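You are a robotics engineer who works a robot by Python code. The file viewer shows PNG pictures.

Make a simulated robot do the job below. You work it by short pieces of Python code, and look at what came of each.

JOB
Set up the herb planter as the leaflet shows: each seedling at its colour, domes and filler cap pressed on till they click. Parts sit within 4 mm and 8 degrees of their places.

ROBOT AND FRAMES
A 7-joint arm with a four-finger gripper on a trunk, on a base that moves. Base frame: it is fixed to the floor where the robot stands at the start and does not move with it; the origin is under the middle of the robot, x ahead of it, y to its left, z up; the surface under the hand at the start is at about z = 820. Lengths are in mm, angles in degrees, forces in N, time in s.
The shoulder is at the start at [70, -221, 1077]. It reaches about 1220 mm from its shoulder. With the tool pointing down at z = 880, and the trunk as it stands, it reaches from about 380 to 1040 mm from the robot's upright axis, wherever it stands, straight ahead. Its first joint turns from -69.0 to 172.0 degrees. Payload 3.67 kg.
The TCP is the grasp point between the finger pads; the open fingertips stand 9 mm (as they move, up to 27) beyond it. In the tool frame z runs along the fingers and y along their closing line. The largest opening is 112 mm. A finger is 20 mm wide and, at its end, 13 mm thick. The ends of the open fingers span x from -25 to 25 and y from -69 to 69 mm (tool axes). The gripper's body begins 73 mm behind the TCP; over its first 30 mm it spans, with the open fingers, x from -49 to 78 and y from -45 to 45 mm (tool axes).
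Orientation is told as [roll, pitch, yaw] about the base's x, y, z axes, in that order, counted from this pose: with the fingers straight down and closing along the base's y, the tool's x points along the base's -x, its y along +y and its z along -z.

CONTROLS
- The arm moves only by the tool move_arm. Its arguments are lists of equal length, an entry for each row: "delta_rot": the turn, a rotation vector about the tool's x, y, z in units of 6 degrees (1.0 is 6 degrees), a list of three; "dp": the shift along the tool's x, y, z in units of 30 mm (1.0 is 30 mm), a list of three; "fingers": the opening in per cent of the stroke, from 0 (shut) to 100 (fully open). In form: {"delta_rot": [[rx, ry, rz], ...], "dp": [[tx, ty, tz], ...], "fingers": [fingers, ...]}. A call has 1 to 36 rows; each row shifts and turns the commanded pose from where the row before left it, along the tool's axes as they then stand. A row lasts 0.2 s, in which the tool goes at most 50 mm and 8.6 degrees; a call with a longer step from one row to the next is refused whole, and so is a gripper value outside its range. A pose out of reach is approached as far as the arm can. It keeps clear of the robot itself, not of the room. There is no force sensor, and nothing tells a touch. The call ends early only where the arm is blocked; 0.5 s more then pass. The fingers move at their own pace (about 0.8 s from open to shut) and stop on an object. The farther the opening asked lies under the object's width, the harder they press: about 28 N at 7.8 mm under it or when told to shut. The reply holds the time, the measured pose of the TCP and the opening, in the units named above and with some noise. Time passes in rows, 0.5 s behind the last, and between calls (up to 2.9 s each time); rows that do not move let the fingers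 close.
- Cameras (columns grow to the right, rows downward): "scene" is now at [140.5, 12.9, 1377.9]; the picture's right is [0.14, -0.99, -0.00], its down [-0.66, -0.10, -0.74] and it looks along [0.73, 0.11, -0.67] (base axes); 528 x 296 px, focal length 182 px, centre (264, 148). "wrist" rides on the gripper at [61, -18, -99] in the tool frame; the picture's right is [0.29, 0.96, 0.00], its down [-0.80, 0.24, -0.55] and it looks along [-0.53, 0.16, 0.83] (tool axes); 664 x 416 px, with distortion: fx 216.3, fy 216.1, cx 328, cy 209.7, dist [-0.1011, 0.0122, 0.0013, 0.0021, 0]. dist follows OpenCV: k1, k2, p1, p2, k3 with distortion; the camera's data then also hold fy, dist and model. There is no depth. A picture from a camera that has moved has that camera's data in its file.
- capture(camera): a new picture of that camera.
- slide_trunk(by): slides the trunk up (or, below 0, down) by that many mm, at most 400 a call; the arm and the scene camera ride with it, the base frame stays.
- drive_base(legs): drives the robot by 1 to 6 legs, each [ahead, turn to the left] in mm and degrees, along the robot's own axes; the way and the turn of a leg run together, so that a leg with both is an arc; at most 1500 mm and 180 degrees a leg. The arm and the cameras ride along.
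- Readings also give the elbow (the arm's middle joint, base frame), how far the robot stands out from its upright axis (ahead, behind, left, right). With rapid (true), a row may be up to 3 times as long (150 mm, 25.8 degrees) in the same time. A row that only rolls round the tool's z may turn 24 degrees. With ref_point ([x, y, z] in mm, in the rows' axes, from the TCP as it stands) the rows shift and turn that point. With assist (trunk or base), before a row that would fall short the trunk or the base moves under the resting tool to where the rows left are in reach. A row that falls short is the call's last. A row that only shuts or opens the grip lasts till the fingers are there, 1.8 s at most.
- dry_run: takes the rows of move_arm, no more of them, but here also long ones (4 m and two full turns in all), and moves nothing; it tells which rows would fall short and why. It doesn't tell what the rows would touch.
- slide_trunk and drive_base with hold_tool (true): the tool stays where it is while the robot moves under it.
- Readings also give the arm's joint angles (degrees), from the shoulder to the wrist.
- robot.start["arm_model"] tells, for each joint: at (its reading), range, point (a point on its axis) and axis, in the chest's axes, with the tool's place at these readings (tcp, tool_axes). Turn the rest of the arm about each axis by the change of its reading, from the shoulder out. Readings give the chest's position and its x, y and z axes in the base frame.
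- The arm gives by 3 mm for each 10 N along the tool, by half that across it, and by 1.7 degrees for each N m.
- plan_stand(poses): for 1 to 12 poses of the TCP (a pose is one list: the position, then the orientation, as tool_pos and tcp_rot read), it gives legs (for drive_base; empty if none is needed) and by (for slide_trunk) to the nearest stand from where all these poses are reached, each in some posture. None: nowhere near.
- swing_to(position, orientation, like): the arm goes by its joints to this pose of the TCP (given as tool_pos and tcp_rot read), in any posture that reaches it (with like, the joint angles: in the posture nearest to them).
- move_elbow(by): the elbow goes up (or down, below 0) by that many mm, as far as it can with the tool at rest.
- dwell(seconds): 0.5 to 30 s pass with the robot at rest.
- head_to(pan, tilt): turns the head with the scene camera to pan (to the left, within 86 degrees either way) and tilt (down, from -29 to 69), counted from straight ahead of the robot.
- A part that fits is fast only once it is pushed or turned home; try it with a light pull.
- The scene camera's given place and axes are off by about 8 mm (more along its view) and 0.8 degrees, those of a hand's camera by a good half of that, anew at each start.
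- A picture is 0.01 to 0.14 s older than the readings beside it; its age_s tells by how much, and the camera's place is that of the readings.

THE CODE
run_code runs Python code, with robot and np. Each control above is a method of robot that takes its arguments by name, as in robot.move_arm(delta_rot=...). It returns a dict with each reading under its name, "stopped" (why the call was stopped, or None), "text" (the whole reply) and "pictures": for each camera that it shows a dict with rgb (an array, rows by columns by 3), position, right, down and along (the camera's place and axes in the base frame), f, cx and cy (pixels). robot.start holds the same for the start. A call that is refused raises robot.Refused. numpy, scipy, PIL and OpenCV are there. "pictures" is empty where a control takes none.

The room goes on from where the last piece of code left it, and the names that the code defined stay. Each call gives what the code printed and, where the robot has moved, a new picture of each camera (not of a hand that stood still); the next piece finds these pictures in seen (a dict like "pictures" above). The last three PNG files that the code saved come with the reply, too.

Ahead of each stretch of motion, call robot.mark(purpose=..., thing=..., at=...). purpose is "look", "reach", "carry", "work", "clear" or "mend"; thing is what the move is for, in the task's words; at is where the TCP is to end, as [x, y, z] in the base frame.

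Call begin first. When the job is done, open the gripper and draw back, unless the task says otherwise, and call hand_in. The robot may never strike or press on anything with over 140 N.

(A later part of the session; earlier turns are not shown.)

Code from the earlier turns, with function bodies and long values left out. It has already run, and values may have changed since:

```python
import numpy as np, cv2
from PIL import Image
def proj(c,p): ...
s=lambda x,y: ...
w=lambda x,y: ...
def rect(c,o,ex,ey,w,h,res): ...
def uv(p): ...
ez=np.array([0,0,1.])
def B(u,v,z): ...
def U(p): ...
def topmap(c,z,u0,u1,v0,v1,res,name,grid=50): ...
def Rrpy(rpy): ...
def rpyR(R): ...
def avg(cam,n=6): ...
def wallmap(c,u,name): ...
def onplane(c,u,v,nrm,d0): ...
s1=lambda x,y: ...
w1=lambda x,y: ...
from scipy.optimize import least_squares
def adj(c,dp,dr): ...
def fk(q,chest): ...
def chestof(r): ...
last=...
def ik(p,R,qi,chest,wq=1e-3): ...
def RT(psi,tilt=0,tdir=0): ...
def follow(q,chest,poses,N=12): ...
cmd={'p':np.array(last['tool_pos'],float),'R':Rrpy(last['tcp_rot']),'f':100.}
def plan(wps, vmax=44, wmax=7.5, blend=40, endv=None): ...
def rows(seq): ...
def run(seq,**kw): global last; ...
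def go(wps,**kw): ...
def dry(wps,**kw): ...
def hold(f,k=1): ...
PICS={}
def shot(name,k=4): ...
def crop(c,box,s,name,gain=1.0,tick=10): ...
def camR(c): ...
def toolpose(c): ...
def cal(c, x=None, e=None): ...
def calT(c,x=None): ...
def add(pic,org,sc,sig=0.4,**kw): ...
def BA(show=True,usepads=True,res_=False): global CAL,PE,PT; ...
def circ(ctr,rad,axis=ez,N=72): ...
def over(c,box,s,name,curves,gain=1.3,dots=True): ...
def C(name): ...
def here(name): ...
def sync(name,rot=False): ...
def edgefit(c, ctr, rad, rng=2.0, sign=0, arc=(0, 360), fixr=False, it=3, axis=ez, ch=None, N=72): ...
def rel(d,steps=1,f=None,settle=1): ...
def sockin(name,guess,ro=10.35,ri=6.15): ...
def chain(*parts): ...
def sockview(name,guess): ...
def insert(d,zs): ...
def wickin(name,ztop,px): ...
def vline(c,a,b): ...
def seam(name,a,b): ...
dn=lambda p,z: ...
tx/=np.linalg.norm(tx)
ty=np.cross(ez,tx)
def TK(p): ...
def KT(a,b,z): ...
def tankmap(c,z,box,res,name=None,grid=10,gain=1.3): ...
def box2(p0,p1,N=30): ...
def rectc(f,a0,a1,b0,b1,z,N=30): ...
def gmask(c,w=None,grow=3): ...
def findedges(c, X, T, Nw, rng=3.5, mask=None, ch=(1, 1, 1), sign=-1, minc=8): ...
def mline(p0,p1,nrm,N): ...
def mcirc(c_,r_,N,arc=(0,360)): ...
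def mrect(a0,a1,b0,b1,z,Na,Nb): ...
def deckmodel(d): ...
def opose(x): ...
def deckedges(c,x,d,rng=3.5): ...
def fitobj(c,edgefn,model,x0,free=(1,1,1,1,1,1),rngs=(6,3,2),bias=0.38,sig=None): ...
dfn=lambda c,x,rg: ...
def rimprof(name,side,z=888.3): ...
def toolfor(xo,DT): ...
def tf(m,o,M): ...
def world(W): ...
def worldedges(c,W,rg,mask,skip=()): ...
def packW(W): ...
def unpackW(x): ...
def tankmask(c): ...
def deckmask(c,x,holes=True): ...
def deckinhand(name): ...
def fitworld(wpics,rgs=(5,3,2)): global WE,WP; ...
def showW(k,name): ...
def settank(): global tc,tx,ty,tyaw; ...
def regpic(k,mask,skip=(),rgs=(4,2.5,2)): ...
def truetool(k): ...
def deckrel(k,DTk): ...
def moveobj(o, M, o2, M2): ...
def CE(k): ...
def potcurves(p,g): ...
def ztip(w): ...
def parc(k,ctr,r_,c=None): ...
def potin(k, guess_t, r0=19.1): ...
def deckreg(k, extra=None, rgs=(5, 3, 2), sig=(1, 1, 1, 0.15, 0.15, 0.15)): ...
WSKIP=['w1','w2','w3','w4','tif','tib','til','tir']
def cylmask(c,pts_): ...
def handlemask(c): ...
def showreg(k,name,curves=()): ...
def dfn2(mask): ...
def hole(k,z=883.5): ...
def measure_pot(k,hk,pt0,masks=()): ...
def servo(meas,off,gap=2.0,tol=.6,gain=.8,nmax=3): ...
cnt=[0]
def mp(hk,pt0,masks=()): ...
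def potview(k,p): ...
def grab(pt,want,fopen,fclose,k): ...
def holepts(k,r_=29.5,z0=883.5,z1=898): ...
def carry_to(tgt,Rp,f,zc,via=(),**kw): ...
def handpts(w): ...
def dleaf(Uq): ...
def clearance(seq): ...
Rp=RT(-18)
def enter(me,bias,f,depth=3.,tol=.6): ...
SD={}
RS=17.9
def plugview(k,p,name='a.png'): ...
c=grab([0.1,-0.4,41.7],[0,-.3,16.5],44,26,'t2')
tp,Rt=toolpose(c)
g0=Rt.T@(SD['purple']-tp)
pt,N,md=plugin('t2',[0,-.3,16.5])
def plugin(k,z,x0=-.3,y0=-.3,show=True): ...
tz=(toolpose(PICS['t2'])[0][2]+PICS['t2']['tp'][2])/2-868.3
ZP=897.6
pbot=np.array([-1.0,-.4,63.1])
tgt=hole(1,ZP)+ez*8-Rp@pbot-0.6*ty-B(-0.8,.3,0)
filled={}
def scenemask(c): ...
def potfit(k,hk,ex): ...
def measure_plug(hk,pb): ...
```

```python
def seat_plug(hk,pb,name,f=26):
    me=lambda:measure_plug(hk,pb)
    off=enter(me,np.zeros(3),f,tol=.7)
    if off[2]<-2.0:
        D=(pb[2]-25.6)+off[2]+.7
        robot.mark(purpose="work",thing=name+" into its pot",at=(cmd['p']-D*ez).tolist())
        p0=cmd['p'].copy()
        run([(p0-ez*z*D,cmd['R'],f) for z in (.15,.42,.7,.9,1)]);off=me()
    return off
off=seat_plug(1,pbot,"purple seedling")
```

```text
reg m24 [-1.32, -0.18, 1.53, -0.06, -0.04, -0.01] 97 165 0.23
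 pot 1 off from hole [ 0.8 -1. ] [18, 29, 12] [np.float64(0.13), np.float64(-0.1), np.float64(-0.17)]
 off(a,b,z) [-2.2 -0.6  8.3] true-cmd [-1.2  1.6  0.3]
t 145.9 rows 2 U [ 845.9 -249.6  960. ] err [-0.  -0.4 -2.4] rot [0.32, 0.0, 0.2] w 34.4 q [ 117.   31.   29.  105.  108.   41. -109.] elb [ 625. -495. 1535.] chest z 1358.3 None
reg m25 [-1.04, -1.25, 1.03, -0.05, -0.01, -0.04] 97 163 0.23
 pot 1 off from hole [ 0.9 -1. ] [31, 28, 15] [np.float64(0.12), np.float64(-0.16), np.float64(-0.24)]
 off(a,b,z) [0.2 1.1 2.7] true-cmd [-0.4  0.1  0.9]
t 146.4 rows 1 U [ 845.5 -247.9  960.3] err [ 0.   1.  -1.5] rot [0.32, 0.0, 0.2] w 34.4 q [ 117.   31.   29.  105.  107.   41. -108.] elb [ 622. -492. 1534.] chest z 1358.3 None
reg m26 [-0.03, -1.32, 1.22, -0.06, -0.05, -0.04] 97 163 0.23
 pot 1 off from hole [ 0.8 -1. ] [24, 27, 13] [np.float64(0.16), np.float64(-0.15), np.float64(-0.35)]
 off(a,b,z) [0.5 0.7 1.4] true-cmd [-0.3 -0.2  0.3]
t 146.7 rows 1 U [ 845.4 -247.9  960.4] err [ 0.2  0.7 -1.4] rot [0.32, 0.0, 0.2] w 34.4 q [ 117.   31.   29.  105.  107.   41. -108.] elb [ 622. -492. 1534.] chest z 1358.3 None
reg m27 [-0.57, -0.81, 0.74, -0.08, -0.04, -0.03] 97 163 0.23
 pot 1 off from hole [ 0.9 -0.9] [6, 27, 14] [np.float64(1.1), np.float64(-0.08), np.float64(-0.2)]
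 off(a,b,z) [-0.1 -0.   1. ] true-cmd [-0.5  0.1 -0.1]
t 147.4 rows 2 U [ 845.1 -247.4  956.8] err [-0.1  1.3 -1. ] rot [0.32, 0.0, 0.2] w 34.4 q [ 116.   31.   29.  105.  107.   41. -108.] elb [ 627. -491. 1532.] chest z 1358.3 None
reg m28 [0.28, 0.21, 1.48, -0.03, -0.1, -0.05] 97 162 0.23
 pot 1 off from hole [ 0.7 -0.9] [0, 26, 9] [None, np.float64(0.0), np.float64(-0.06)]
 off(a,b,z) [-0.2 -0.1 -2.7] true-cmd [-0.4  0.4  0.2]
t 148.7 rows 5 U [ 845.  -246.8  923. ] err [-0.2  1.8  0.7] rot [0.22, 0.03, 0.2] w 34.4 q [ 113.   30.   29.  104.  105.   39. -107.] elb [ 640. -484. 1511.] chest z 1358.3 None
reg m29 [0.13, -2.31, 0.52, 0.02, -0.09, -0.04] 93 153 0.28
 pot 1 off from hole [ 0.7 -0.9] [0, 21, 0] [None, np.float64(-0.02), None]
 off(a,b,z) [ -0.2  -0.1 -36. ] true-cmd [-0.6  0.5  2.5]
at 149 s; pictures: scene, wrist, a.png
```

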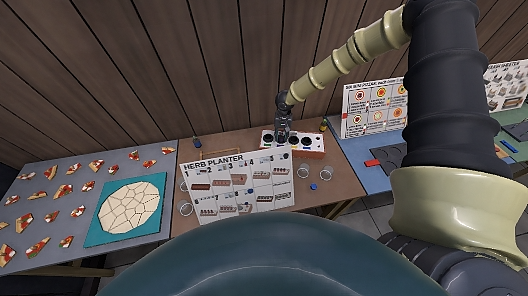

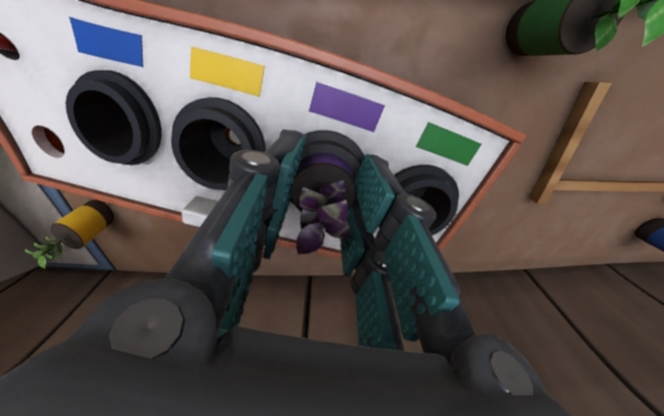

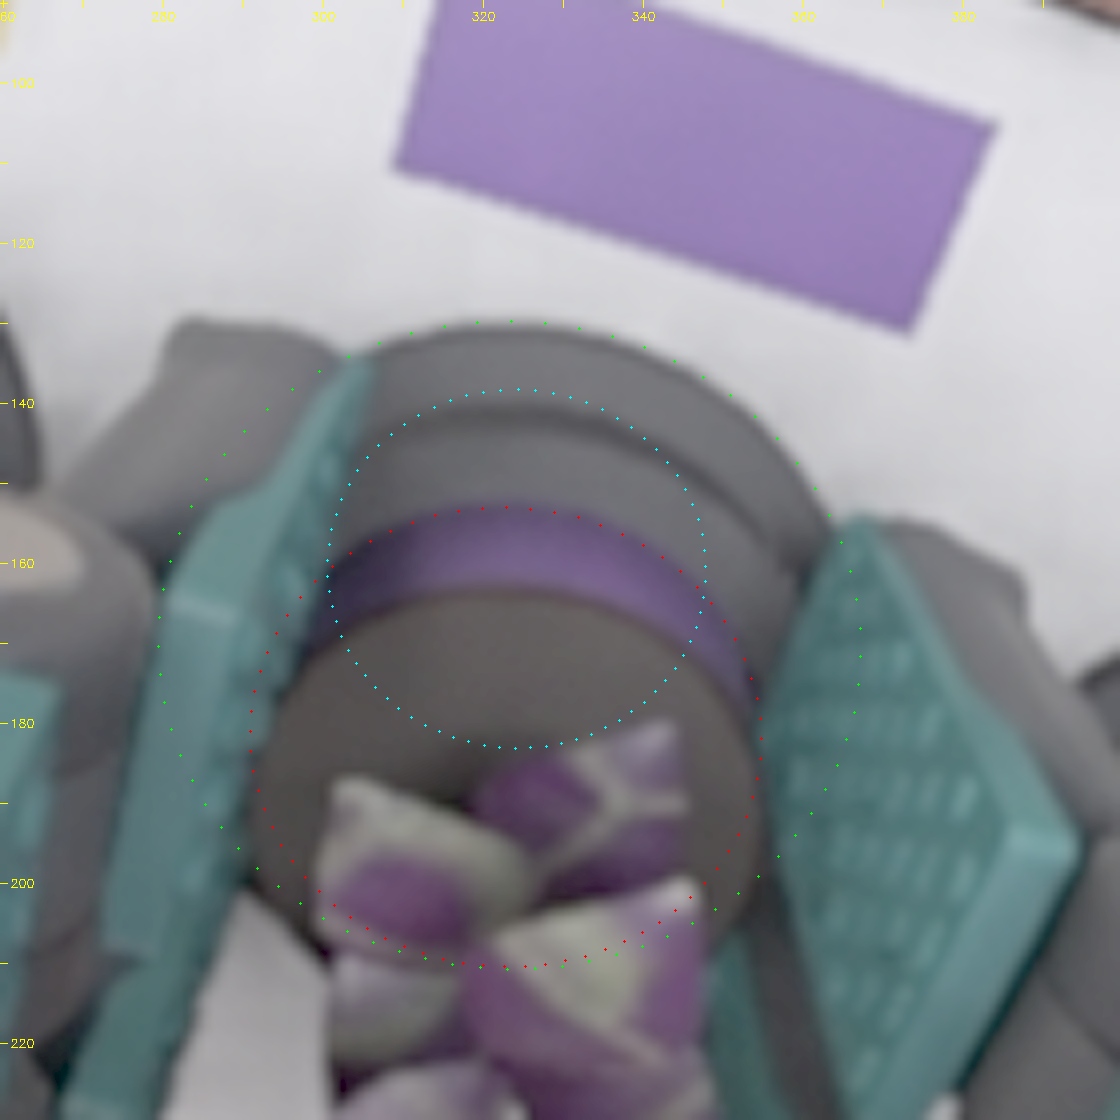

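```python
import inspect
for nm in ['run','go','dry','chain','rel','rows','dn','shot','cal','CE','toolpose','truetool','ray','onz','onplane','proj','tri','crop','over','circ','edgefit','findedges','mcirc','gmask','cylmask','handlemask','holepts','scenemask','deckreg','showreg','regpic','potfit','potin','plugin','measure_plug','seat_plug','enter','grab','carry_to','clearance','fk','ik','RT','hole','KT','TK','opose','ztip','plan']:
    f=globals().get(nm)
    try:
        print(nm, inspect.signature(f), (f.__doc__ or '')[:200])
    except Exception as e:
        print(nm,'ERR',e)
print(cmd)
print(U(cmd['p']) if isinstance(cmd,dict) else cmd)
print(list(PICS.keys()))
print(SD, filled, WSKIP)
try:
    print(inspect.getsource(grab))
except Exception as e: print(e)
```

```text
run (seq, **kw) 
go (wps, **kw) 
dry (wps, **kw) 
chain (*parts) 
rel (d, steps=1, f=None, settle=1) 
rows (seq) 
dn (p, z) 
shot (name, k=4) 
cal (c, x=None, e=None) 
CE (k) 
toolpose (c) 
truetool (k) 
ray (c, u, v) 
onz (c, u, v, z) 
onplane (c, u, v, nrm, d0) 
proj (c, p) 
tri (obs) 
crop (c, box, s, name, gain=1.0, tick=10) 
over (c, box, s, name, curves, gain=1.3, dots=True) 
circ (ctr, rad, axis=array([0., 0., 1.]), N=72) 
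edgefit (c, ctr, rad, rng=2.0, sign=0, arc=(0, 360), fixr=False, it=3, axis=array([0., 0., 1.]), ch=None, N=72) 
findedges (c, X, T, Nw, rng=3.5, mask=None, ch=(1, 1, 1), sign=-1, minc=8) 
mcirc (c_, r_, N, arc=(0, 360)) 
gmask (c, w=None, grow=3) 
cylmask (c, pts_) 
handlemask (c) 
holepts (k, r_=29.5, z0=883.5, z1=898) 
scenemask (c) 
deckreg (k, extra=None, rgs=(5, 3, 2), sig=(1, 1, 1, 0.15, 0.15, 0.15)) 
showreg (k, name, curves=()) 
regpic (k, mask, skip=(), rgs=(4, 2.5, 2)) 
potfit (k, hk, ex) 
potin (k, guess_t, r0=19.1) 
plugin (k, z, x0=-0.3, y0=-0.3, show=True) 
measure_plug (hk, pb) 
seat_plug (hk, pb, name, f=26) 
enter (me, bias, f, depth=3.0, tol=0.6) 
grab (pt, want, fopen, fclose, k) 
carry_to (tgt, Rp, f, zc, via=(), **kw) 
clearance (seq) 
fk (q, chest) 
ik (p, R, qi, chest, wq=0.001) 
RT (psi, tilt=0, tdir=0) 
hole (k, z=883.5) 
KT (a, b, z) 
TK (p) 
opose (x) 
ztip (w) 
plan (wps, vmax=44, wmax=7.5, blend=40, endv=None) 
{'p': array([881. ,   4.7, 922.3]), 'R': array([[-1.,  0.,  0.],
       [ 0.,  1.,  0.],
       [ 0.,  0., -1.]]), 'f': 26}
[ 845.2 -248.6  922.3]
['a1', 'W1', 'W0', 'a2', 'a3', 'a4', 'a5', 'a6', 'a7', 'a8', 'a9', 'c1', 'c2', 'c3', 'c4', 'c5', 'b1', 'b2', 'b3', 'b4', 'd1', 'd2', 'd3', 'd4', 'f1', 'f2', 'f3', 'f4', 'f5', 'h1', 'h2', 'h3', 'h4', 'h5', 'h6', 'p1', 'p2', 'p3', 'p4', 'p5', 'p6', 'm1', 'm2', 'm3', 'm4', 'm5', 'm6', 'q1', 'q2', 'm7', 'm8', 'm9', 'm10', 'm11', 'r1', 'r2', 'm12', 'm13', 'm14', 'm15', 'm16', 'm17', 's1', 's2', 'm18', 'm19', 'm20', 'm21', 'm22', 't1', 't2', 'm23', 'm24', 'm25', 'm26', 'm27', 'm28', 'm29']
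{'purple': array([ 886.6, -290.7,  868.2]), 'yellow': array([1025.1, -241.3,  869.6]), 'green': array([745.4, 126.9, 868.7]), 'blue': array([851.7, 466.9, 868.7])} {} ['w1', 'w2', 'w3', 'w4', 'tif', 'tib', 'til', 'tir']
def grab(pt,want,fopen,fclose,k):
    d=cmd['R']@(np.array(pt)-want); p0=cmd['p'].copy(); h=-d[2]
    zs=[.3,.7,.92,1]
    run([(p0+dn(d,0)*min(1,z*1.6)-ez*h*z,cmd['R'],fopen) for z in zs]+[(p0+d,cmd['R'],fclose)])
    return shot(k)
at 149 s; pictures: none, as the robot has not moved
```

```python
Image.fromarray(PICS['m29']['rgb']).resize((1328,832)).save('a.png')
```

```text
at 149 s; pictures: a.png
```

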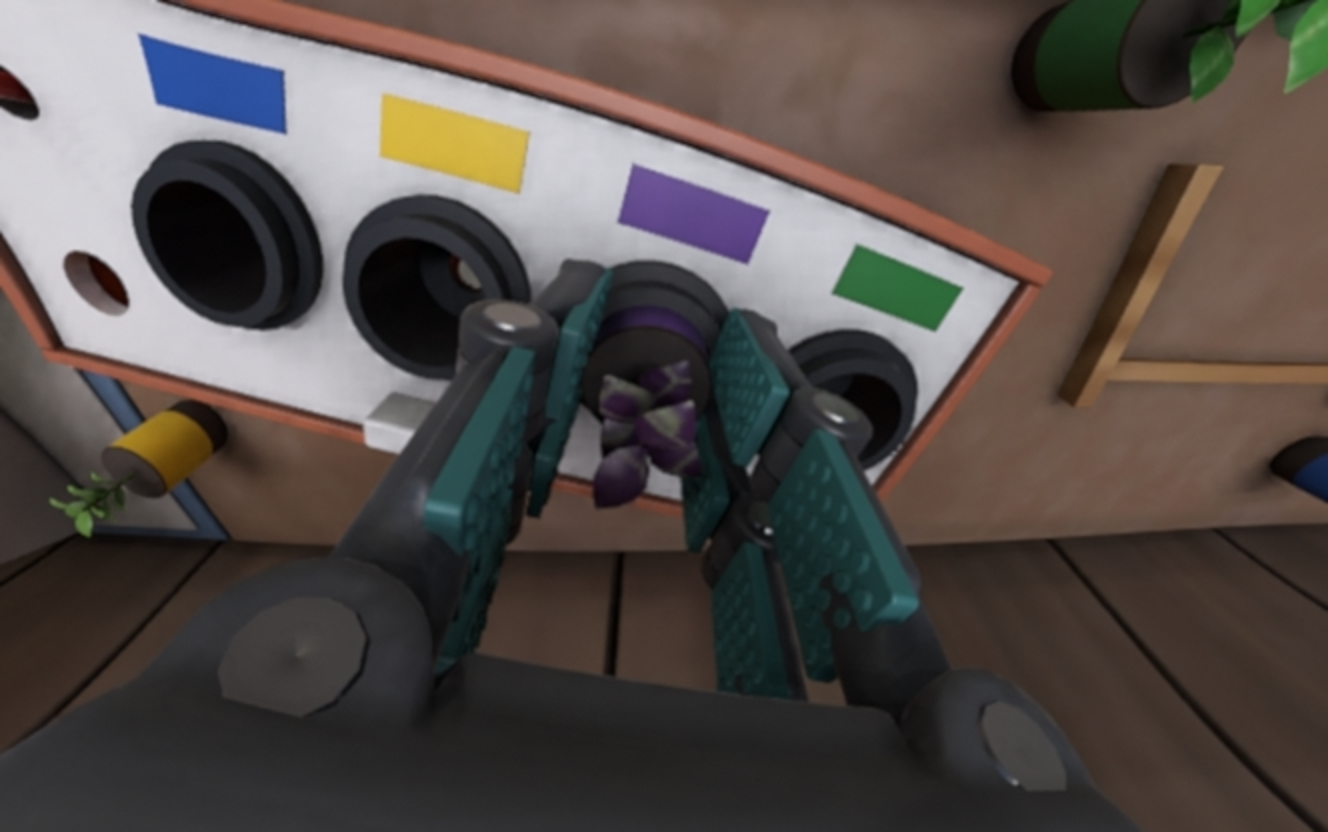

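```python
filled[1]=(20,938)
p0=cmd['p'].copy();Rg=RT(-90)
pg=SD['green']+ez*(16.5+26)
s1_=[(p0+ez*2,cmd['R'],40)]
sq=chain(s1_,('go',[(dn(p0,985),None,44),(dn(pg,985),Rg,46),(pg,Rg,46)],dict(blend=32)))
clearance(sq)
for p,R,f in sq: print(U(p).round(), round(f))
```

```text
leaflet: hand (np.float64(42.0), 14, [-14.0, -45.0, -155.0]) arm (52, 15) wall 133 q end [119.   2.  19. 113. 112.  19. -15.] rows 16
[ 845. -249.  924.] 40
[ 845. -249.  943.] 41
[ 842. -243.  978.] 44
[ 836. -233.  984.] 44
[ 827. -219.  985.] 44
[ 818. -204.  985.] 45
[ 809. -189.  985.] 45
[ 800. -174.  985.] 45
[ 790. -159.  985.] 45
[ 781. -144.  985.] 45
[ 772. -129.  985.] 46
[ 763. -114.  985.] 46
[ 757. -103.  980.] 46
[750. -93. 954.] 46
[750. -93. 926.] 46
[750. -93. 911.] 46
at 149 s; pictures: none, as the robot has not moved
```

```python
robot.mark(purpose="clear",thing="purple seedling",at=dn(p0,985).tolist())
run(sq[:3])
robot.mark(purpose="reach",thing="green seedling",at=(SD['green']+ez*16.5).tolist())
run(sq[3:])
c=shot('u1')
ct=calT(c)
tp,Rt=toolpose(c)
g=Rt.T@(SD['green']-tp);print(g)
over(ct,(240,90,420,250),7,'a.png',[circ(g,RS),circ(g+[0,0,48],RS)],2.0)
```

```text
t 150.2 rows 3 U [ 841.7 -241.   978.7] err [-0.1  2.1  1. ] rot [0.1, -0.03, 0.2] w 49.5 q [ 118.   31.   29.  106.  108.   42. -108.] elb [ 621. -493. 1546.] chest z 1357.9 None
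t 153.3 rows 13 U [749.2 -92.4 911.7] err [-1.2  0.2  0.5] rot [-0.1, -0.0, 0.0] w 51.8 q [120.   1.  19. 114. 113.  18. -15.] elb [ 674. -240. 1584.] chest z 1356.7 None
[ 0.4  0.5 42.5]
at 153 s; pictures: scene, wrist, a.png
```

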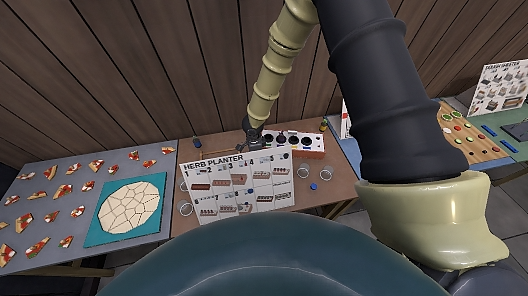

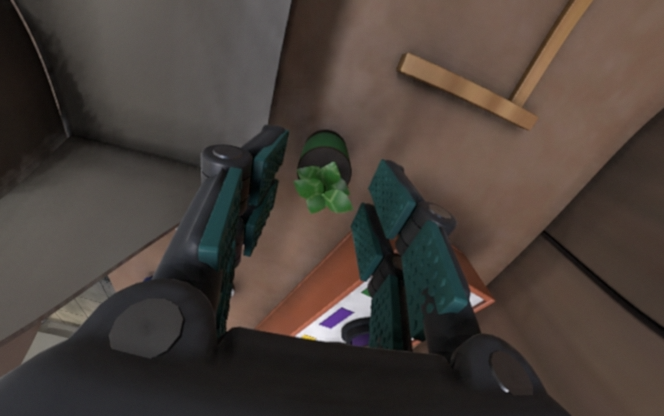

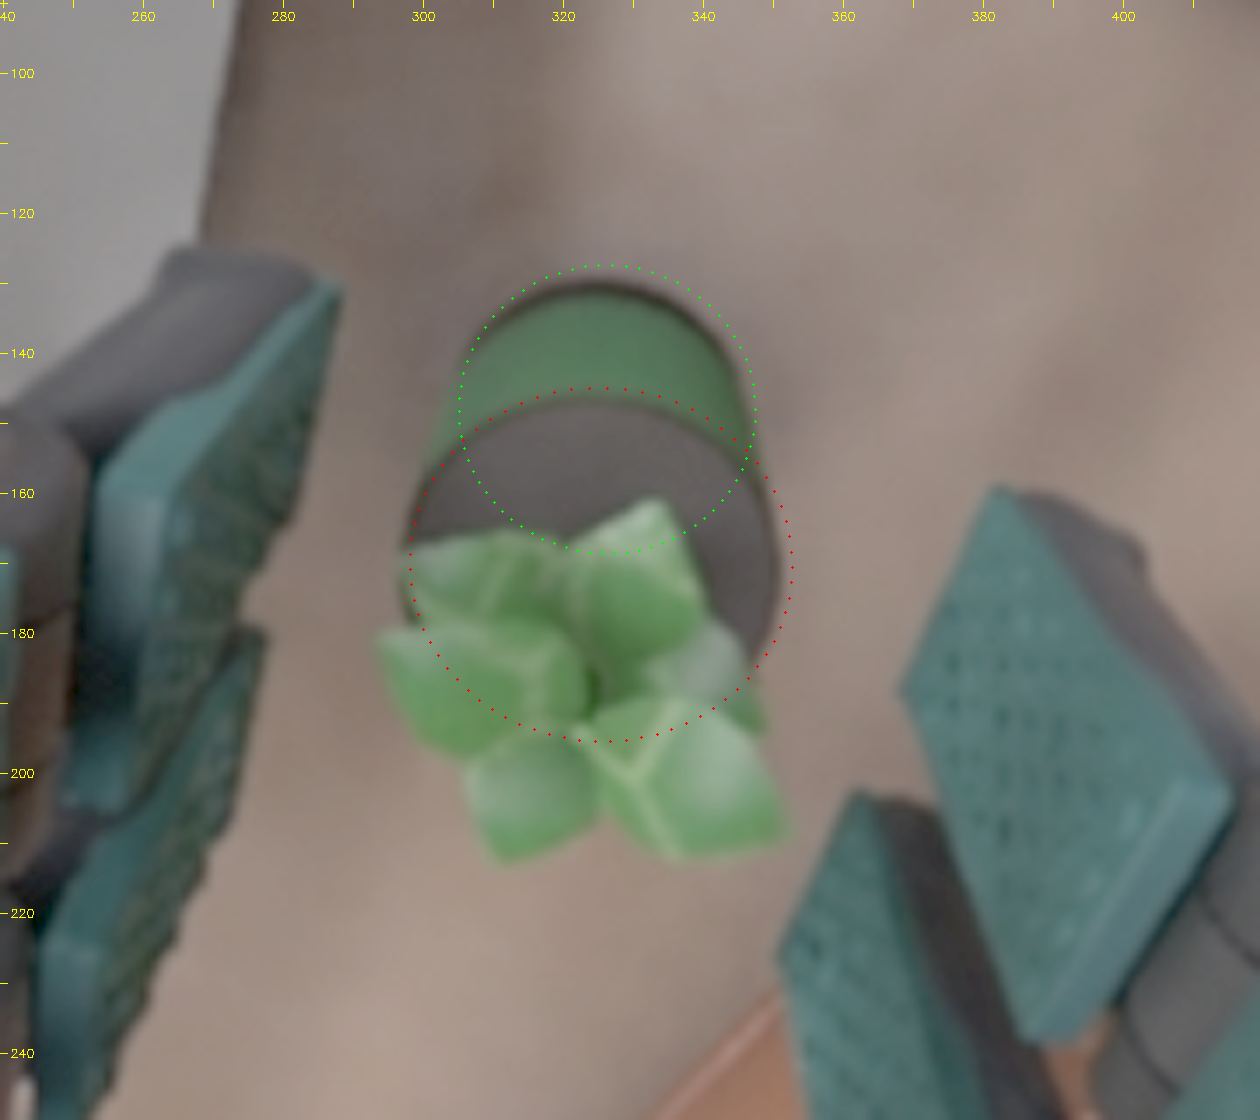

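```python
pt,pb_=plugin('u1',43.2,show=False)
pt=np.array([(pt[0]+pb_[0])/2,(pt[1]+pb_[1])/2,43.2]);print(pt)
assert np.hypot(*pt[:2])<2.5
c=grab(pt,[0,-.3,16.0],44,26,'u2')
tz=last['tool_pos'][2]-868.3
ptop,pbot=plugin('u2',tz)
```

```text
plug top [-1.1  0.  43.2] bottom [-1.1 -0.3 91.2]
[-1.1 -0.2 43.2]
t 154.8 rows 5 U [748.8 -93.1 884.3] err [-1.7  0.6  0.3] rot [-0.1, -0.1, -0.1] w 34.3 q [117.  -1.  17. 112. 111.  16. -14.] elb [ 681. -223. 1561.] chest z 1355.6 None
plug top [-0.7 -0.3 16. ] bottom [-0.8 -0.5 64. ]
at 155 s; pictures: scene, wrist, a.png
```

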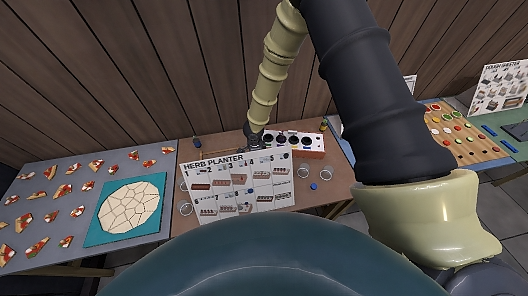

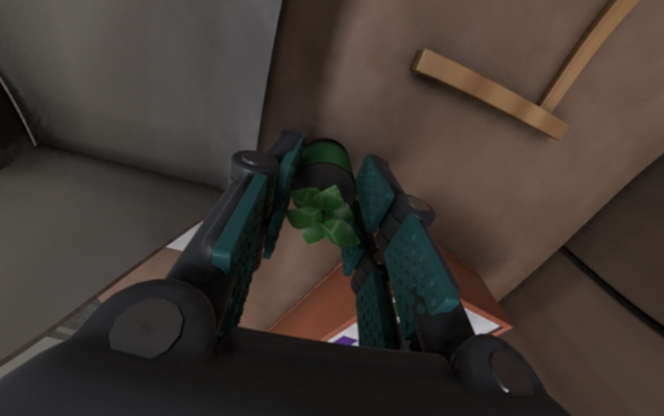

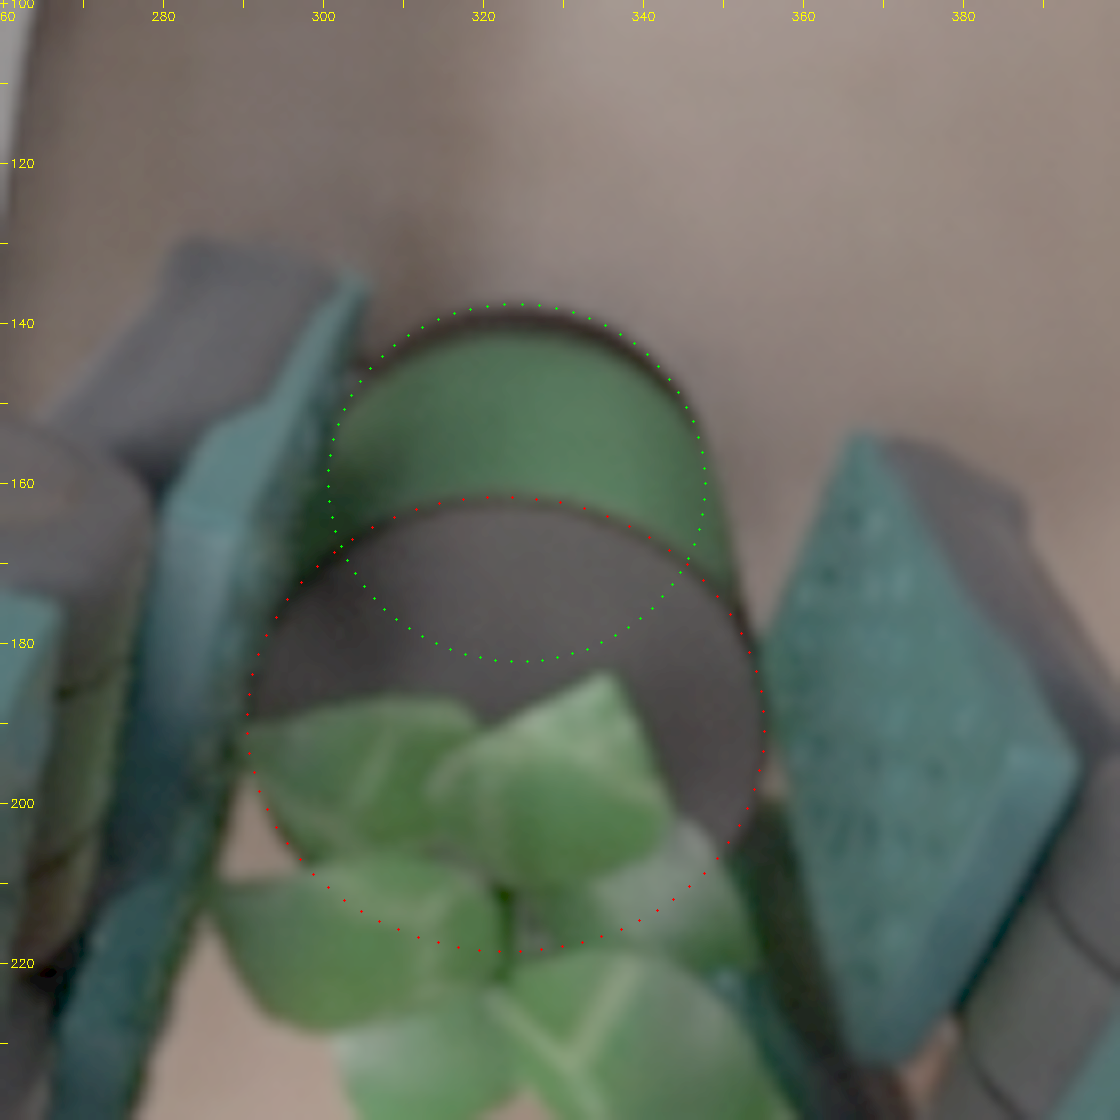

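```python
Rp=RT(-18)
tgt=hole(0,ZP)+8*ez-Rp@pbot-0.6*ty-B(-0.8,.3,0)
robot.mark(purpose="carry",thing="green seedling",at=(tgt-44*ez).tolist())
carry_to(tgt,Rp,26,992)
off=measure_plug(0,pbot)
```

```text
t 158.3 rows 16 U [ 867.9 -180.3  970.8] err [0.7 2.8 1.2] rot [0.19, -0.38, 0.0] w 34.3 q [ 114.   26.   34.  102.  108.   44. -105.] elb [ 649. -450. 1530.] chest z 1357.1 None
reg m30 [-0.91, -1.02, 2.1, -0.02, -0.06, -0.08] 86 138 0.19
 pot 0 off from hole [-0.1 -0.4] [23, 29, 13] [np.float64(0.11), np.float64(-0.13), np.float64(-0.15)]
 off(a,b,z) [-0.9  0.3  9.6] true-cmd [-0.5  0.9  1.5]
at 158 s; pictures: scene, wrist, a.png
```

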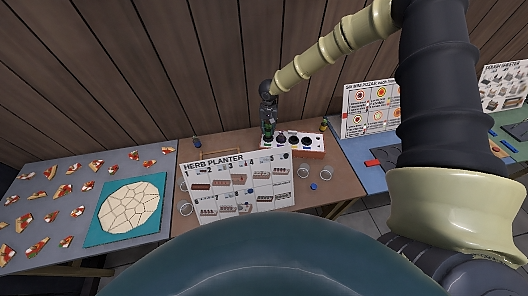

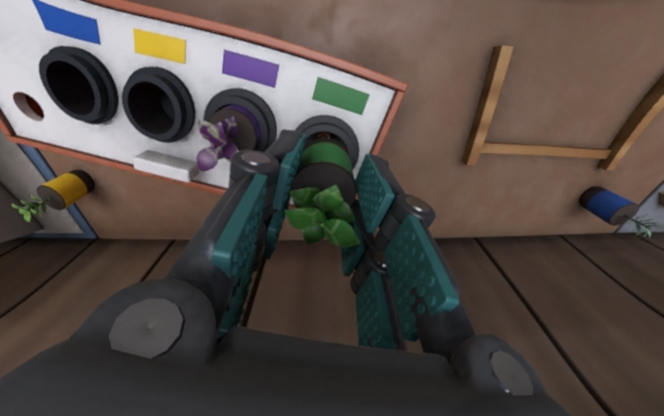

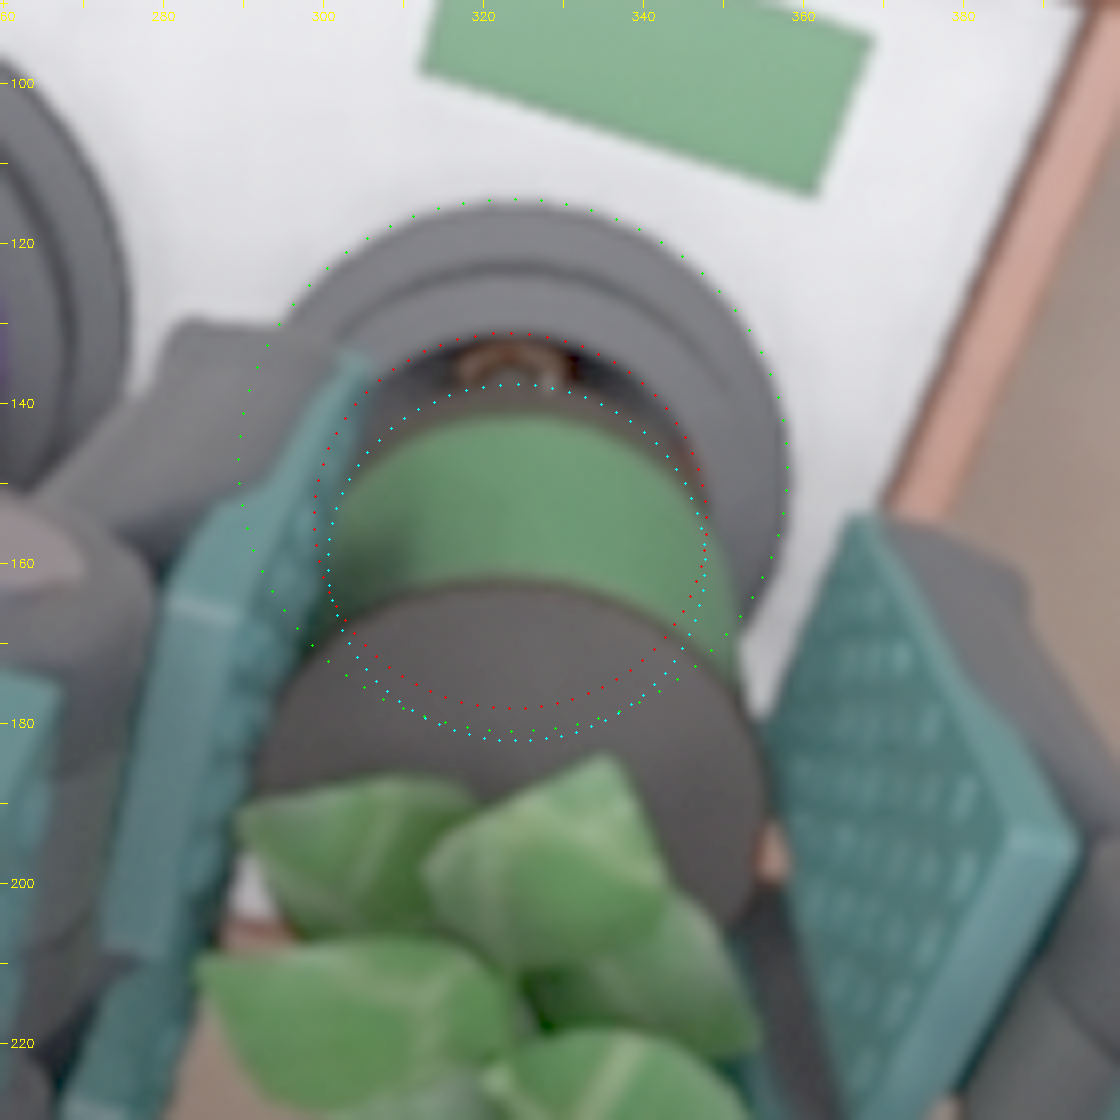

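```python
def seat_plug(hk,pb,name,f=26):
    me=lambda:measure_plug(hk,pb)
    off=enter(me,np.zeros(3),f,tol=.7)
    if off[2]<-2.0:
        D=off[2]+37.0
        robot.mark(purpose="work",thing=name+" into its pot",at=(cmd['p']-D*ez).tolist())
        p0=cmd['p'].copy()
        run([(p0-ez*z*D,cmd['R'],f) for z in (.15,.42,.7,.9,1)]);off=me()
    return off
off=seat_plug(0,pbot,'green seedling')
```

```text
reg m31 [-0.91, -1.05, 2.09, -0.01, -0.07, -0.08] 86 138 0.2
 pot 0 off from hole [-0.1 -0.4] [23, 29, 13] [np.float64(0.12), np.float64(-0.12), np.float64(-0.14)]
 off(a,b,z) [-0.9  0.3  9.5] true-cmd [-0.5  0.9  1.5]
t 159.0 rows 2 U [ 866.9 -182.3  962.1] err [-0.   1.3  0. ] rot [0.29, -0.41, 0.1] w 34.3 q [ 114.   26.   34.  102.  108.   43. -104.] elb [ 650. -449. 1523.] chest z 1357.1 None
reg m32 [-0.3, 0.11, 1.45, 0.02, -0.07, -0.01] 80 131 0.23
 pot 0 off from hole [-0.1 -0.4] [21, 28, 13] [np.float64(0.2), np.float64(-0.13), np.float64(-0.16)]
 off(a,b,z) [-0.4  0.6  2.5] true-cmd [-0.   0.8  2. ]
t 159.5 rows 1 U [ 867.2 -181.6  961.4] err [ 0.7  2.1 -0.2] rot [0.29, -0.41, 0.1] w 34.3 q [ 114.   26.   34.  102.  108.   43. -104.] elb [ 650. -449. 1523.] chest z 1357.0 None
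reg m33 [0.16, -0.03, 1.58, 0.02, -0.12, 0.05] 80 130 0.22
 pot 0 off from hole [-0.  -0.4] [8, 28, 13] [np.float64(1.03), np.float64(-0.08), np.float64(-0.12)]
 off(a,b,z) [-0.3 -0.1  1.1] true-cmd [-0.4  0.9  1.1]
t 160.4 rows 2 U [ 865.9 -182.   957.5] err [-0.6  1.8 -0. ] rot [0.19, -0.38, -0.1] w 34.3 q [ 114.   26.   34.  102.  108.   43. -104.] elb [ 653. -448. 1518.] chest z 1357.1 None
reg m34 [-0.46, -1.37, 0.67, 0.03, -0.05, -0.07] 78 128 0.22
 pot 0 off from hole [-0.2 -0.3] [0, 27, 6] [None, np.float64(-0.0), np.float64(-0.21)]
 off(a,b,z) [ 0.6 -1.  -3.4] true-cmd [-1.5  0.6  0.6]
t 161.7 rows 5 U [ 865.7 -182.5  924.9] err [-0.8  1.4  0.9] rot [0.19, -0.38, -0.1] w 34.3 q [ 111.   25.   33.  100.  106.   41. -103.] elb [ 661. -443. 1502.] chest z 1358.3 None
reg m35 [-0.02, -0.33, -0.5, -0.08, -0.12, -0.05] 57 101 0.28
 pot 0 off from hole [ 0.3 -1. ] [0, 20, 0] [None, np.float64(0.01), None]
 off(a,b,z) [  0.1  -0.4 -36.5] true-cmd [-1.6  0.7  1.2]
at 162 s; pictures: scene, wrist, a.png
```

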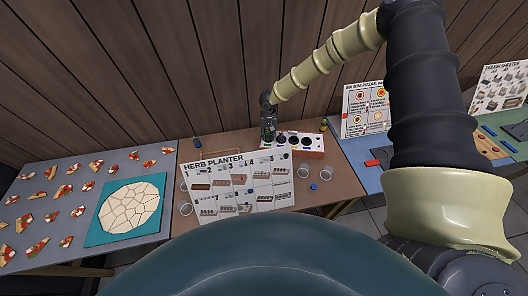

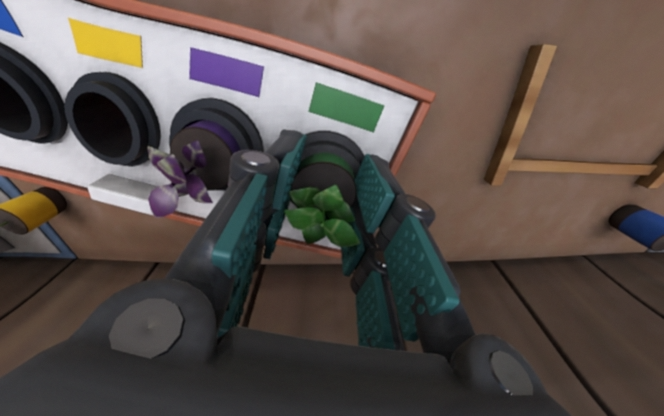

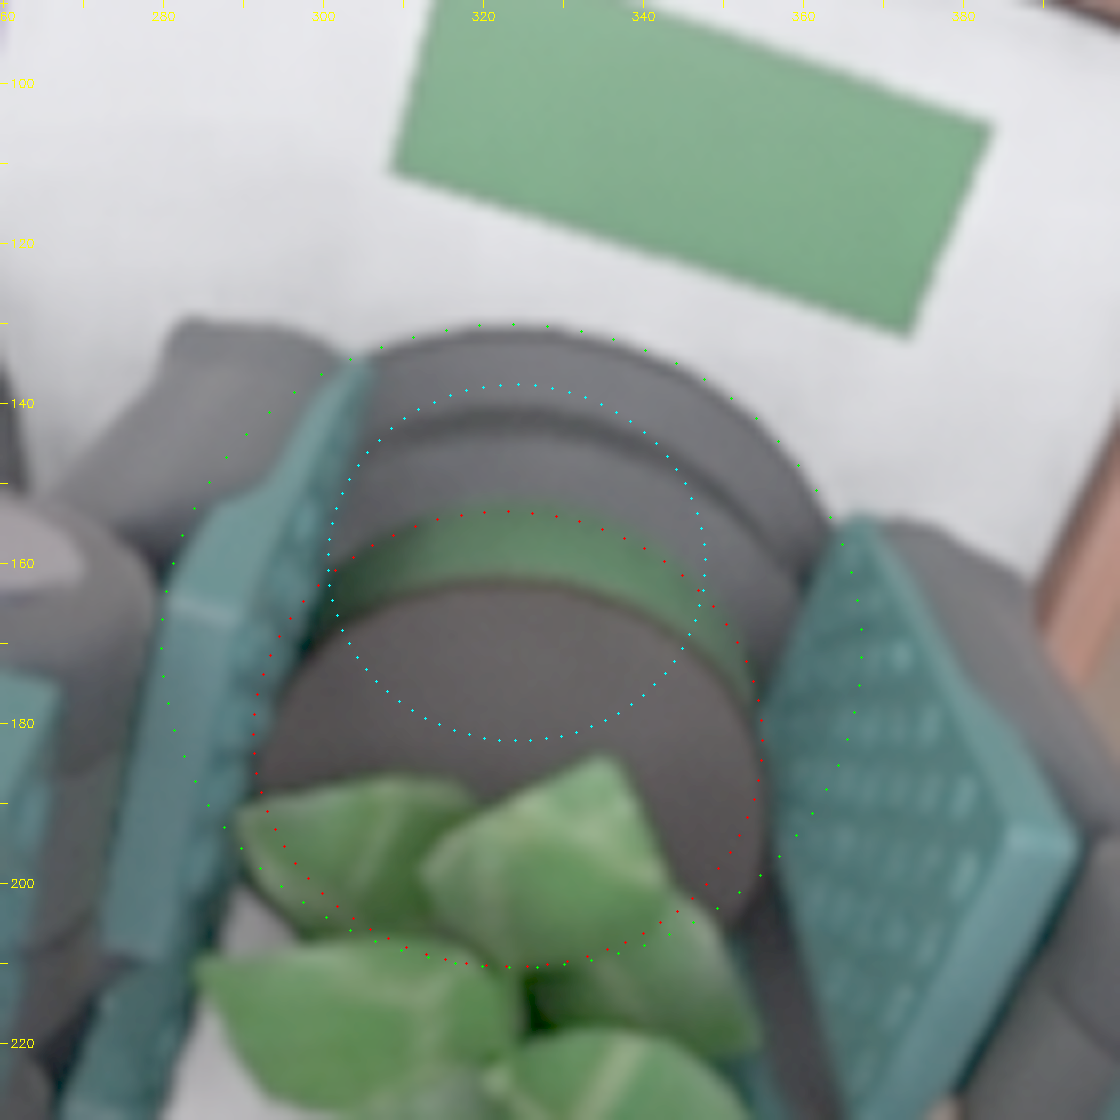

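```python
filled[0]=(20,938)
p0=cmd['p'].copy()
pg=SD['blue']+ez*(16.5+26)
for ps in(-18,-40,-60,-90):
    Rg=RT(ps)
    sq=chain([(p0+ez*1,cmd['R'],40)],('go',[(dn(p0,985),None,44),(dn(pg,975),Rg,46),(pg,Rg,46)],dict(blend=32)))
    print(ps);clearance(sq+[(pg-26*ez,Rg,46)])
    r=robot.dry_run(**rows(sq));print(r['text'][:300])
```

```text
-18
leaflet: hand (np.float64(115.0), 1, [80.0, -38.0, -130.0]) arm (160, 0) wall 29 q end [  93.  -10.   46.   59.  120.   55. -104.] rows 15
every row is in reach
-40
leaflet: hand (np.float64(115.0), 1, [80.0, -38.0, -130.0]) arm (160, 0) wall 29 q end [ 95. -11.  44.  59. 123.  54. -83.] rows 15
every row is in reach
-60
leaflet: hand (np.float64(115.0), 1, [80.0, -38.0, -130.0]) arm (160, 0) wall 28 q end [ 96. -12.  41.  59. 127.  53. -64.] rows 15
every row is in reach
-90
leaflet: hand (np.float64(115.0), 1, [80.0, -38.0, -130.0]) arm (160, 0) wall 35 q end [ 97. -14.  37.  59. 133.  50. -36.] rows 16
every row is in reach
at 162 s; pictures: scene, wrist
```

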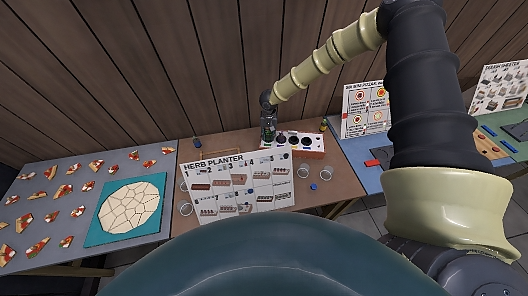

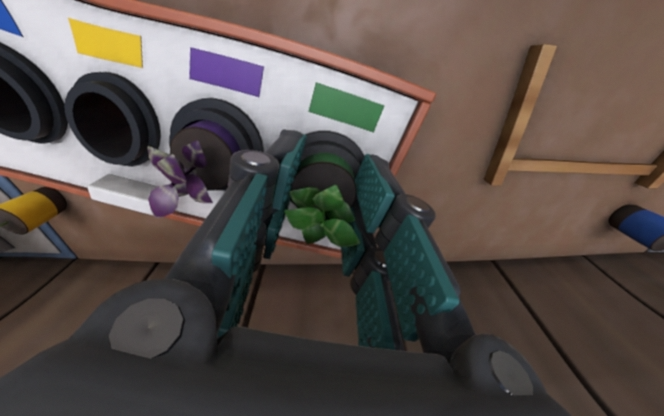

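```python
Rg=RT(-18)
sq=chain([(p0+ez*1,cmd['R'],40)],('go',[(dn(p0,985),None,44),(dn(pg,975),Rg,46),(pg,Rg,46)],dict(blend=32)))
robot.mark(purpose="clear",thing="green seedling",at=dn(p0,985).tolist())
run(sq[:3])
robot.mark(purpose="reach",thing="blue seedling",at=(SD['blue']+ez*16.5).tolist())
run(sq[3:])
c=shot('v1')
ct=calT(c)
tp,Rt=toolpose(c)
g=Rt.T@(SD['blue']-tp);print(g)
over(ct,(240,90,420,250),7,'a.png',[circ(g,RS),circ(g+[0,0,48],RS)],2.0)
```

```text
t 163.6 rows 3 U [ 868.8 -173.2  979.1] err [ 0.1  0.8 -1.5] rot [0.22, -0.28, -0.1] w 49.7 q [ 115.   26.   35.  102.  109.   44. -105.] elb [ 650. -447. 1531.] chest z 1358.2 None
t 166.2 rows 11 U [947.1 206.6 911.3] err [-2.8  4.2  0.1] rot [0.0, 0.0, 0.0] w 50.5 q [  96.  -10.   47.   62.  120.   56. -103.] elb [ 713. -132. 1386.] chest z 1358.7 None
[-3.1 -3.3 43.8]
at 166 s; pictures: scene, wrist, a.png
```

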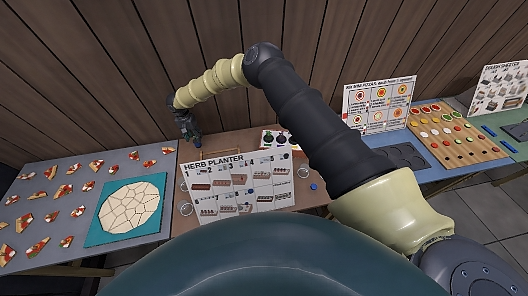

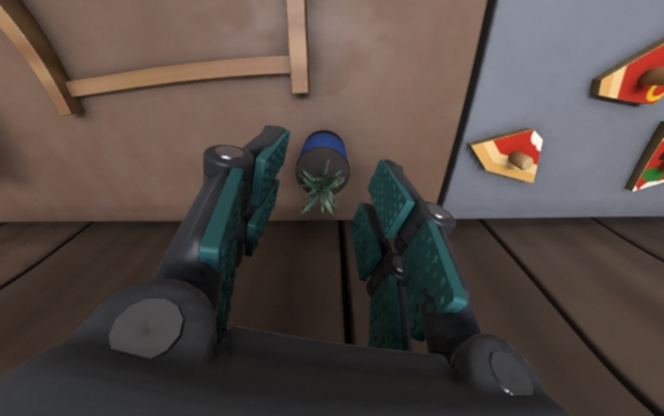

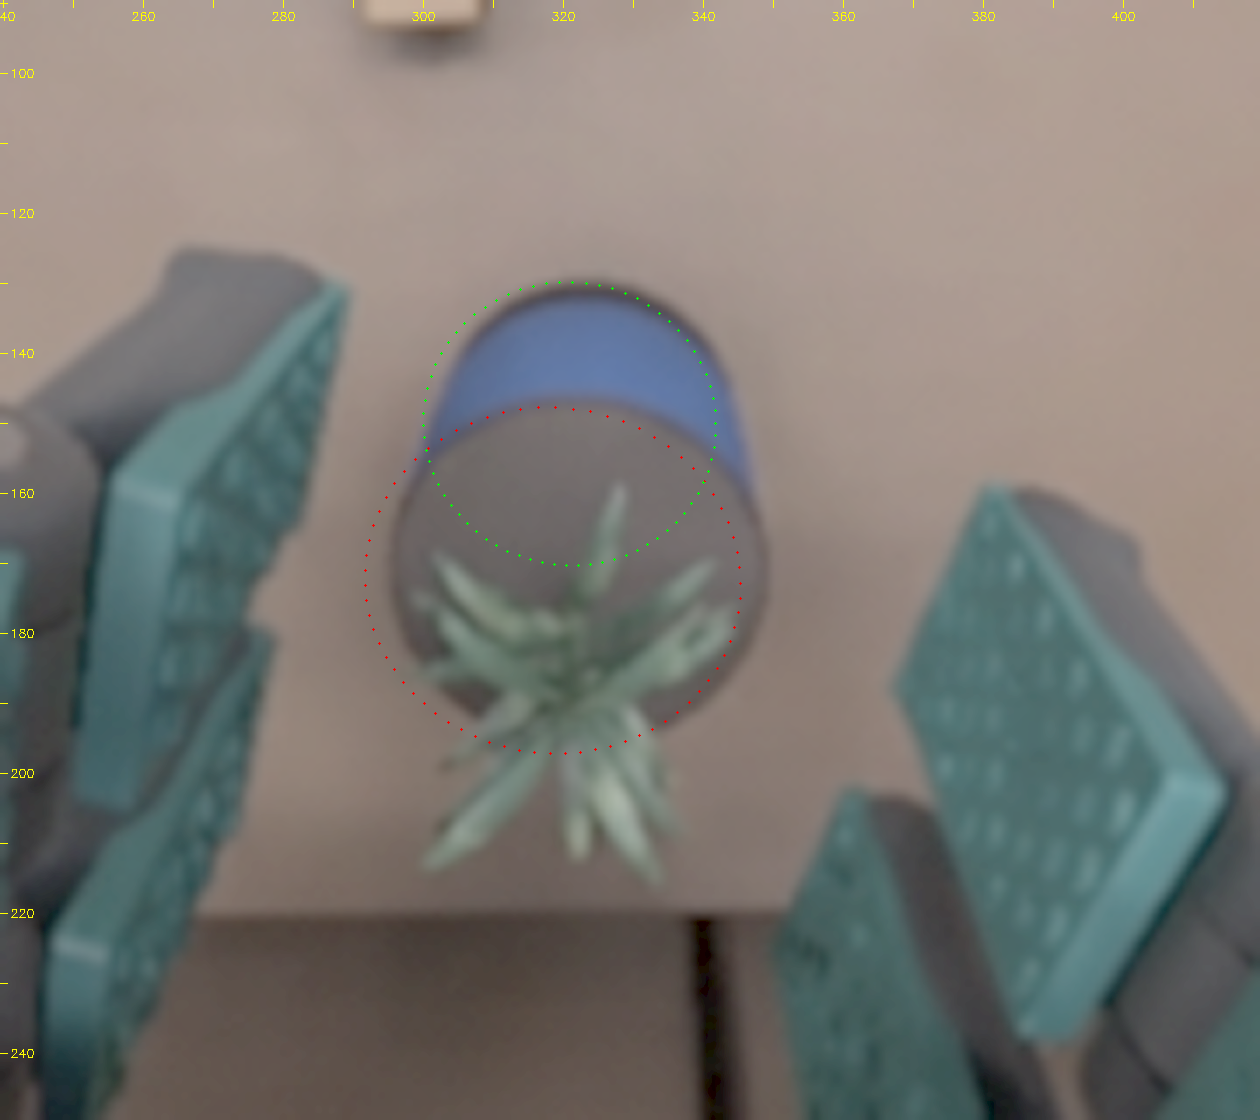

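```python
pt,pb_=plugin('v1',43.2,x0=-1.3,y0=-1.3,show=False)
pt,pb_=plugin('v1',43.2,x0=pt[0],y0=(pt[1]+pb_[1])/2,show=False)
pt=np.array([(pt[0]+pb_[0])/2,(pt[1]+pb_[1])/2,43.2]);print(pt)
assert np.hypot(*pt[:2])<3.5
c=grab(pt,[-.4,-.3,16.0],44,26,'v2')
tz=last['tool_pos'][2]-868.3
ptop,pbot=plugin('v2',tz)
```

```text
plug top [-1.4 -1.4 43.2] bottom [-1.8 -1.4 91.2]
plug top [-1.4 -1.4 43.2] bottom [-1.8 -1.4 91.2]
[-1.6 -1.4 43.2]
t 168.2 rows 5 U [948.6 203.3 886.1] err [-2.1  2.2  2.1] rot [0.1, -0.03, 0.1] w 35.0 q [  93.  -10.   47.   60.  119.   56. -103.] elb [ 711. -128. 1366.] chest z 1358.7 None
plug top [ 0.8 -0.2 17.8] bottom [ 0.5 -0.1 65.8]
at 168 s; pictures: scene, wrist, a.png
```

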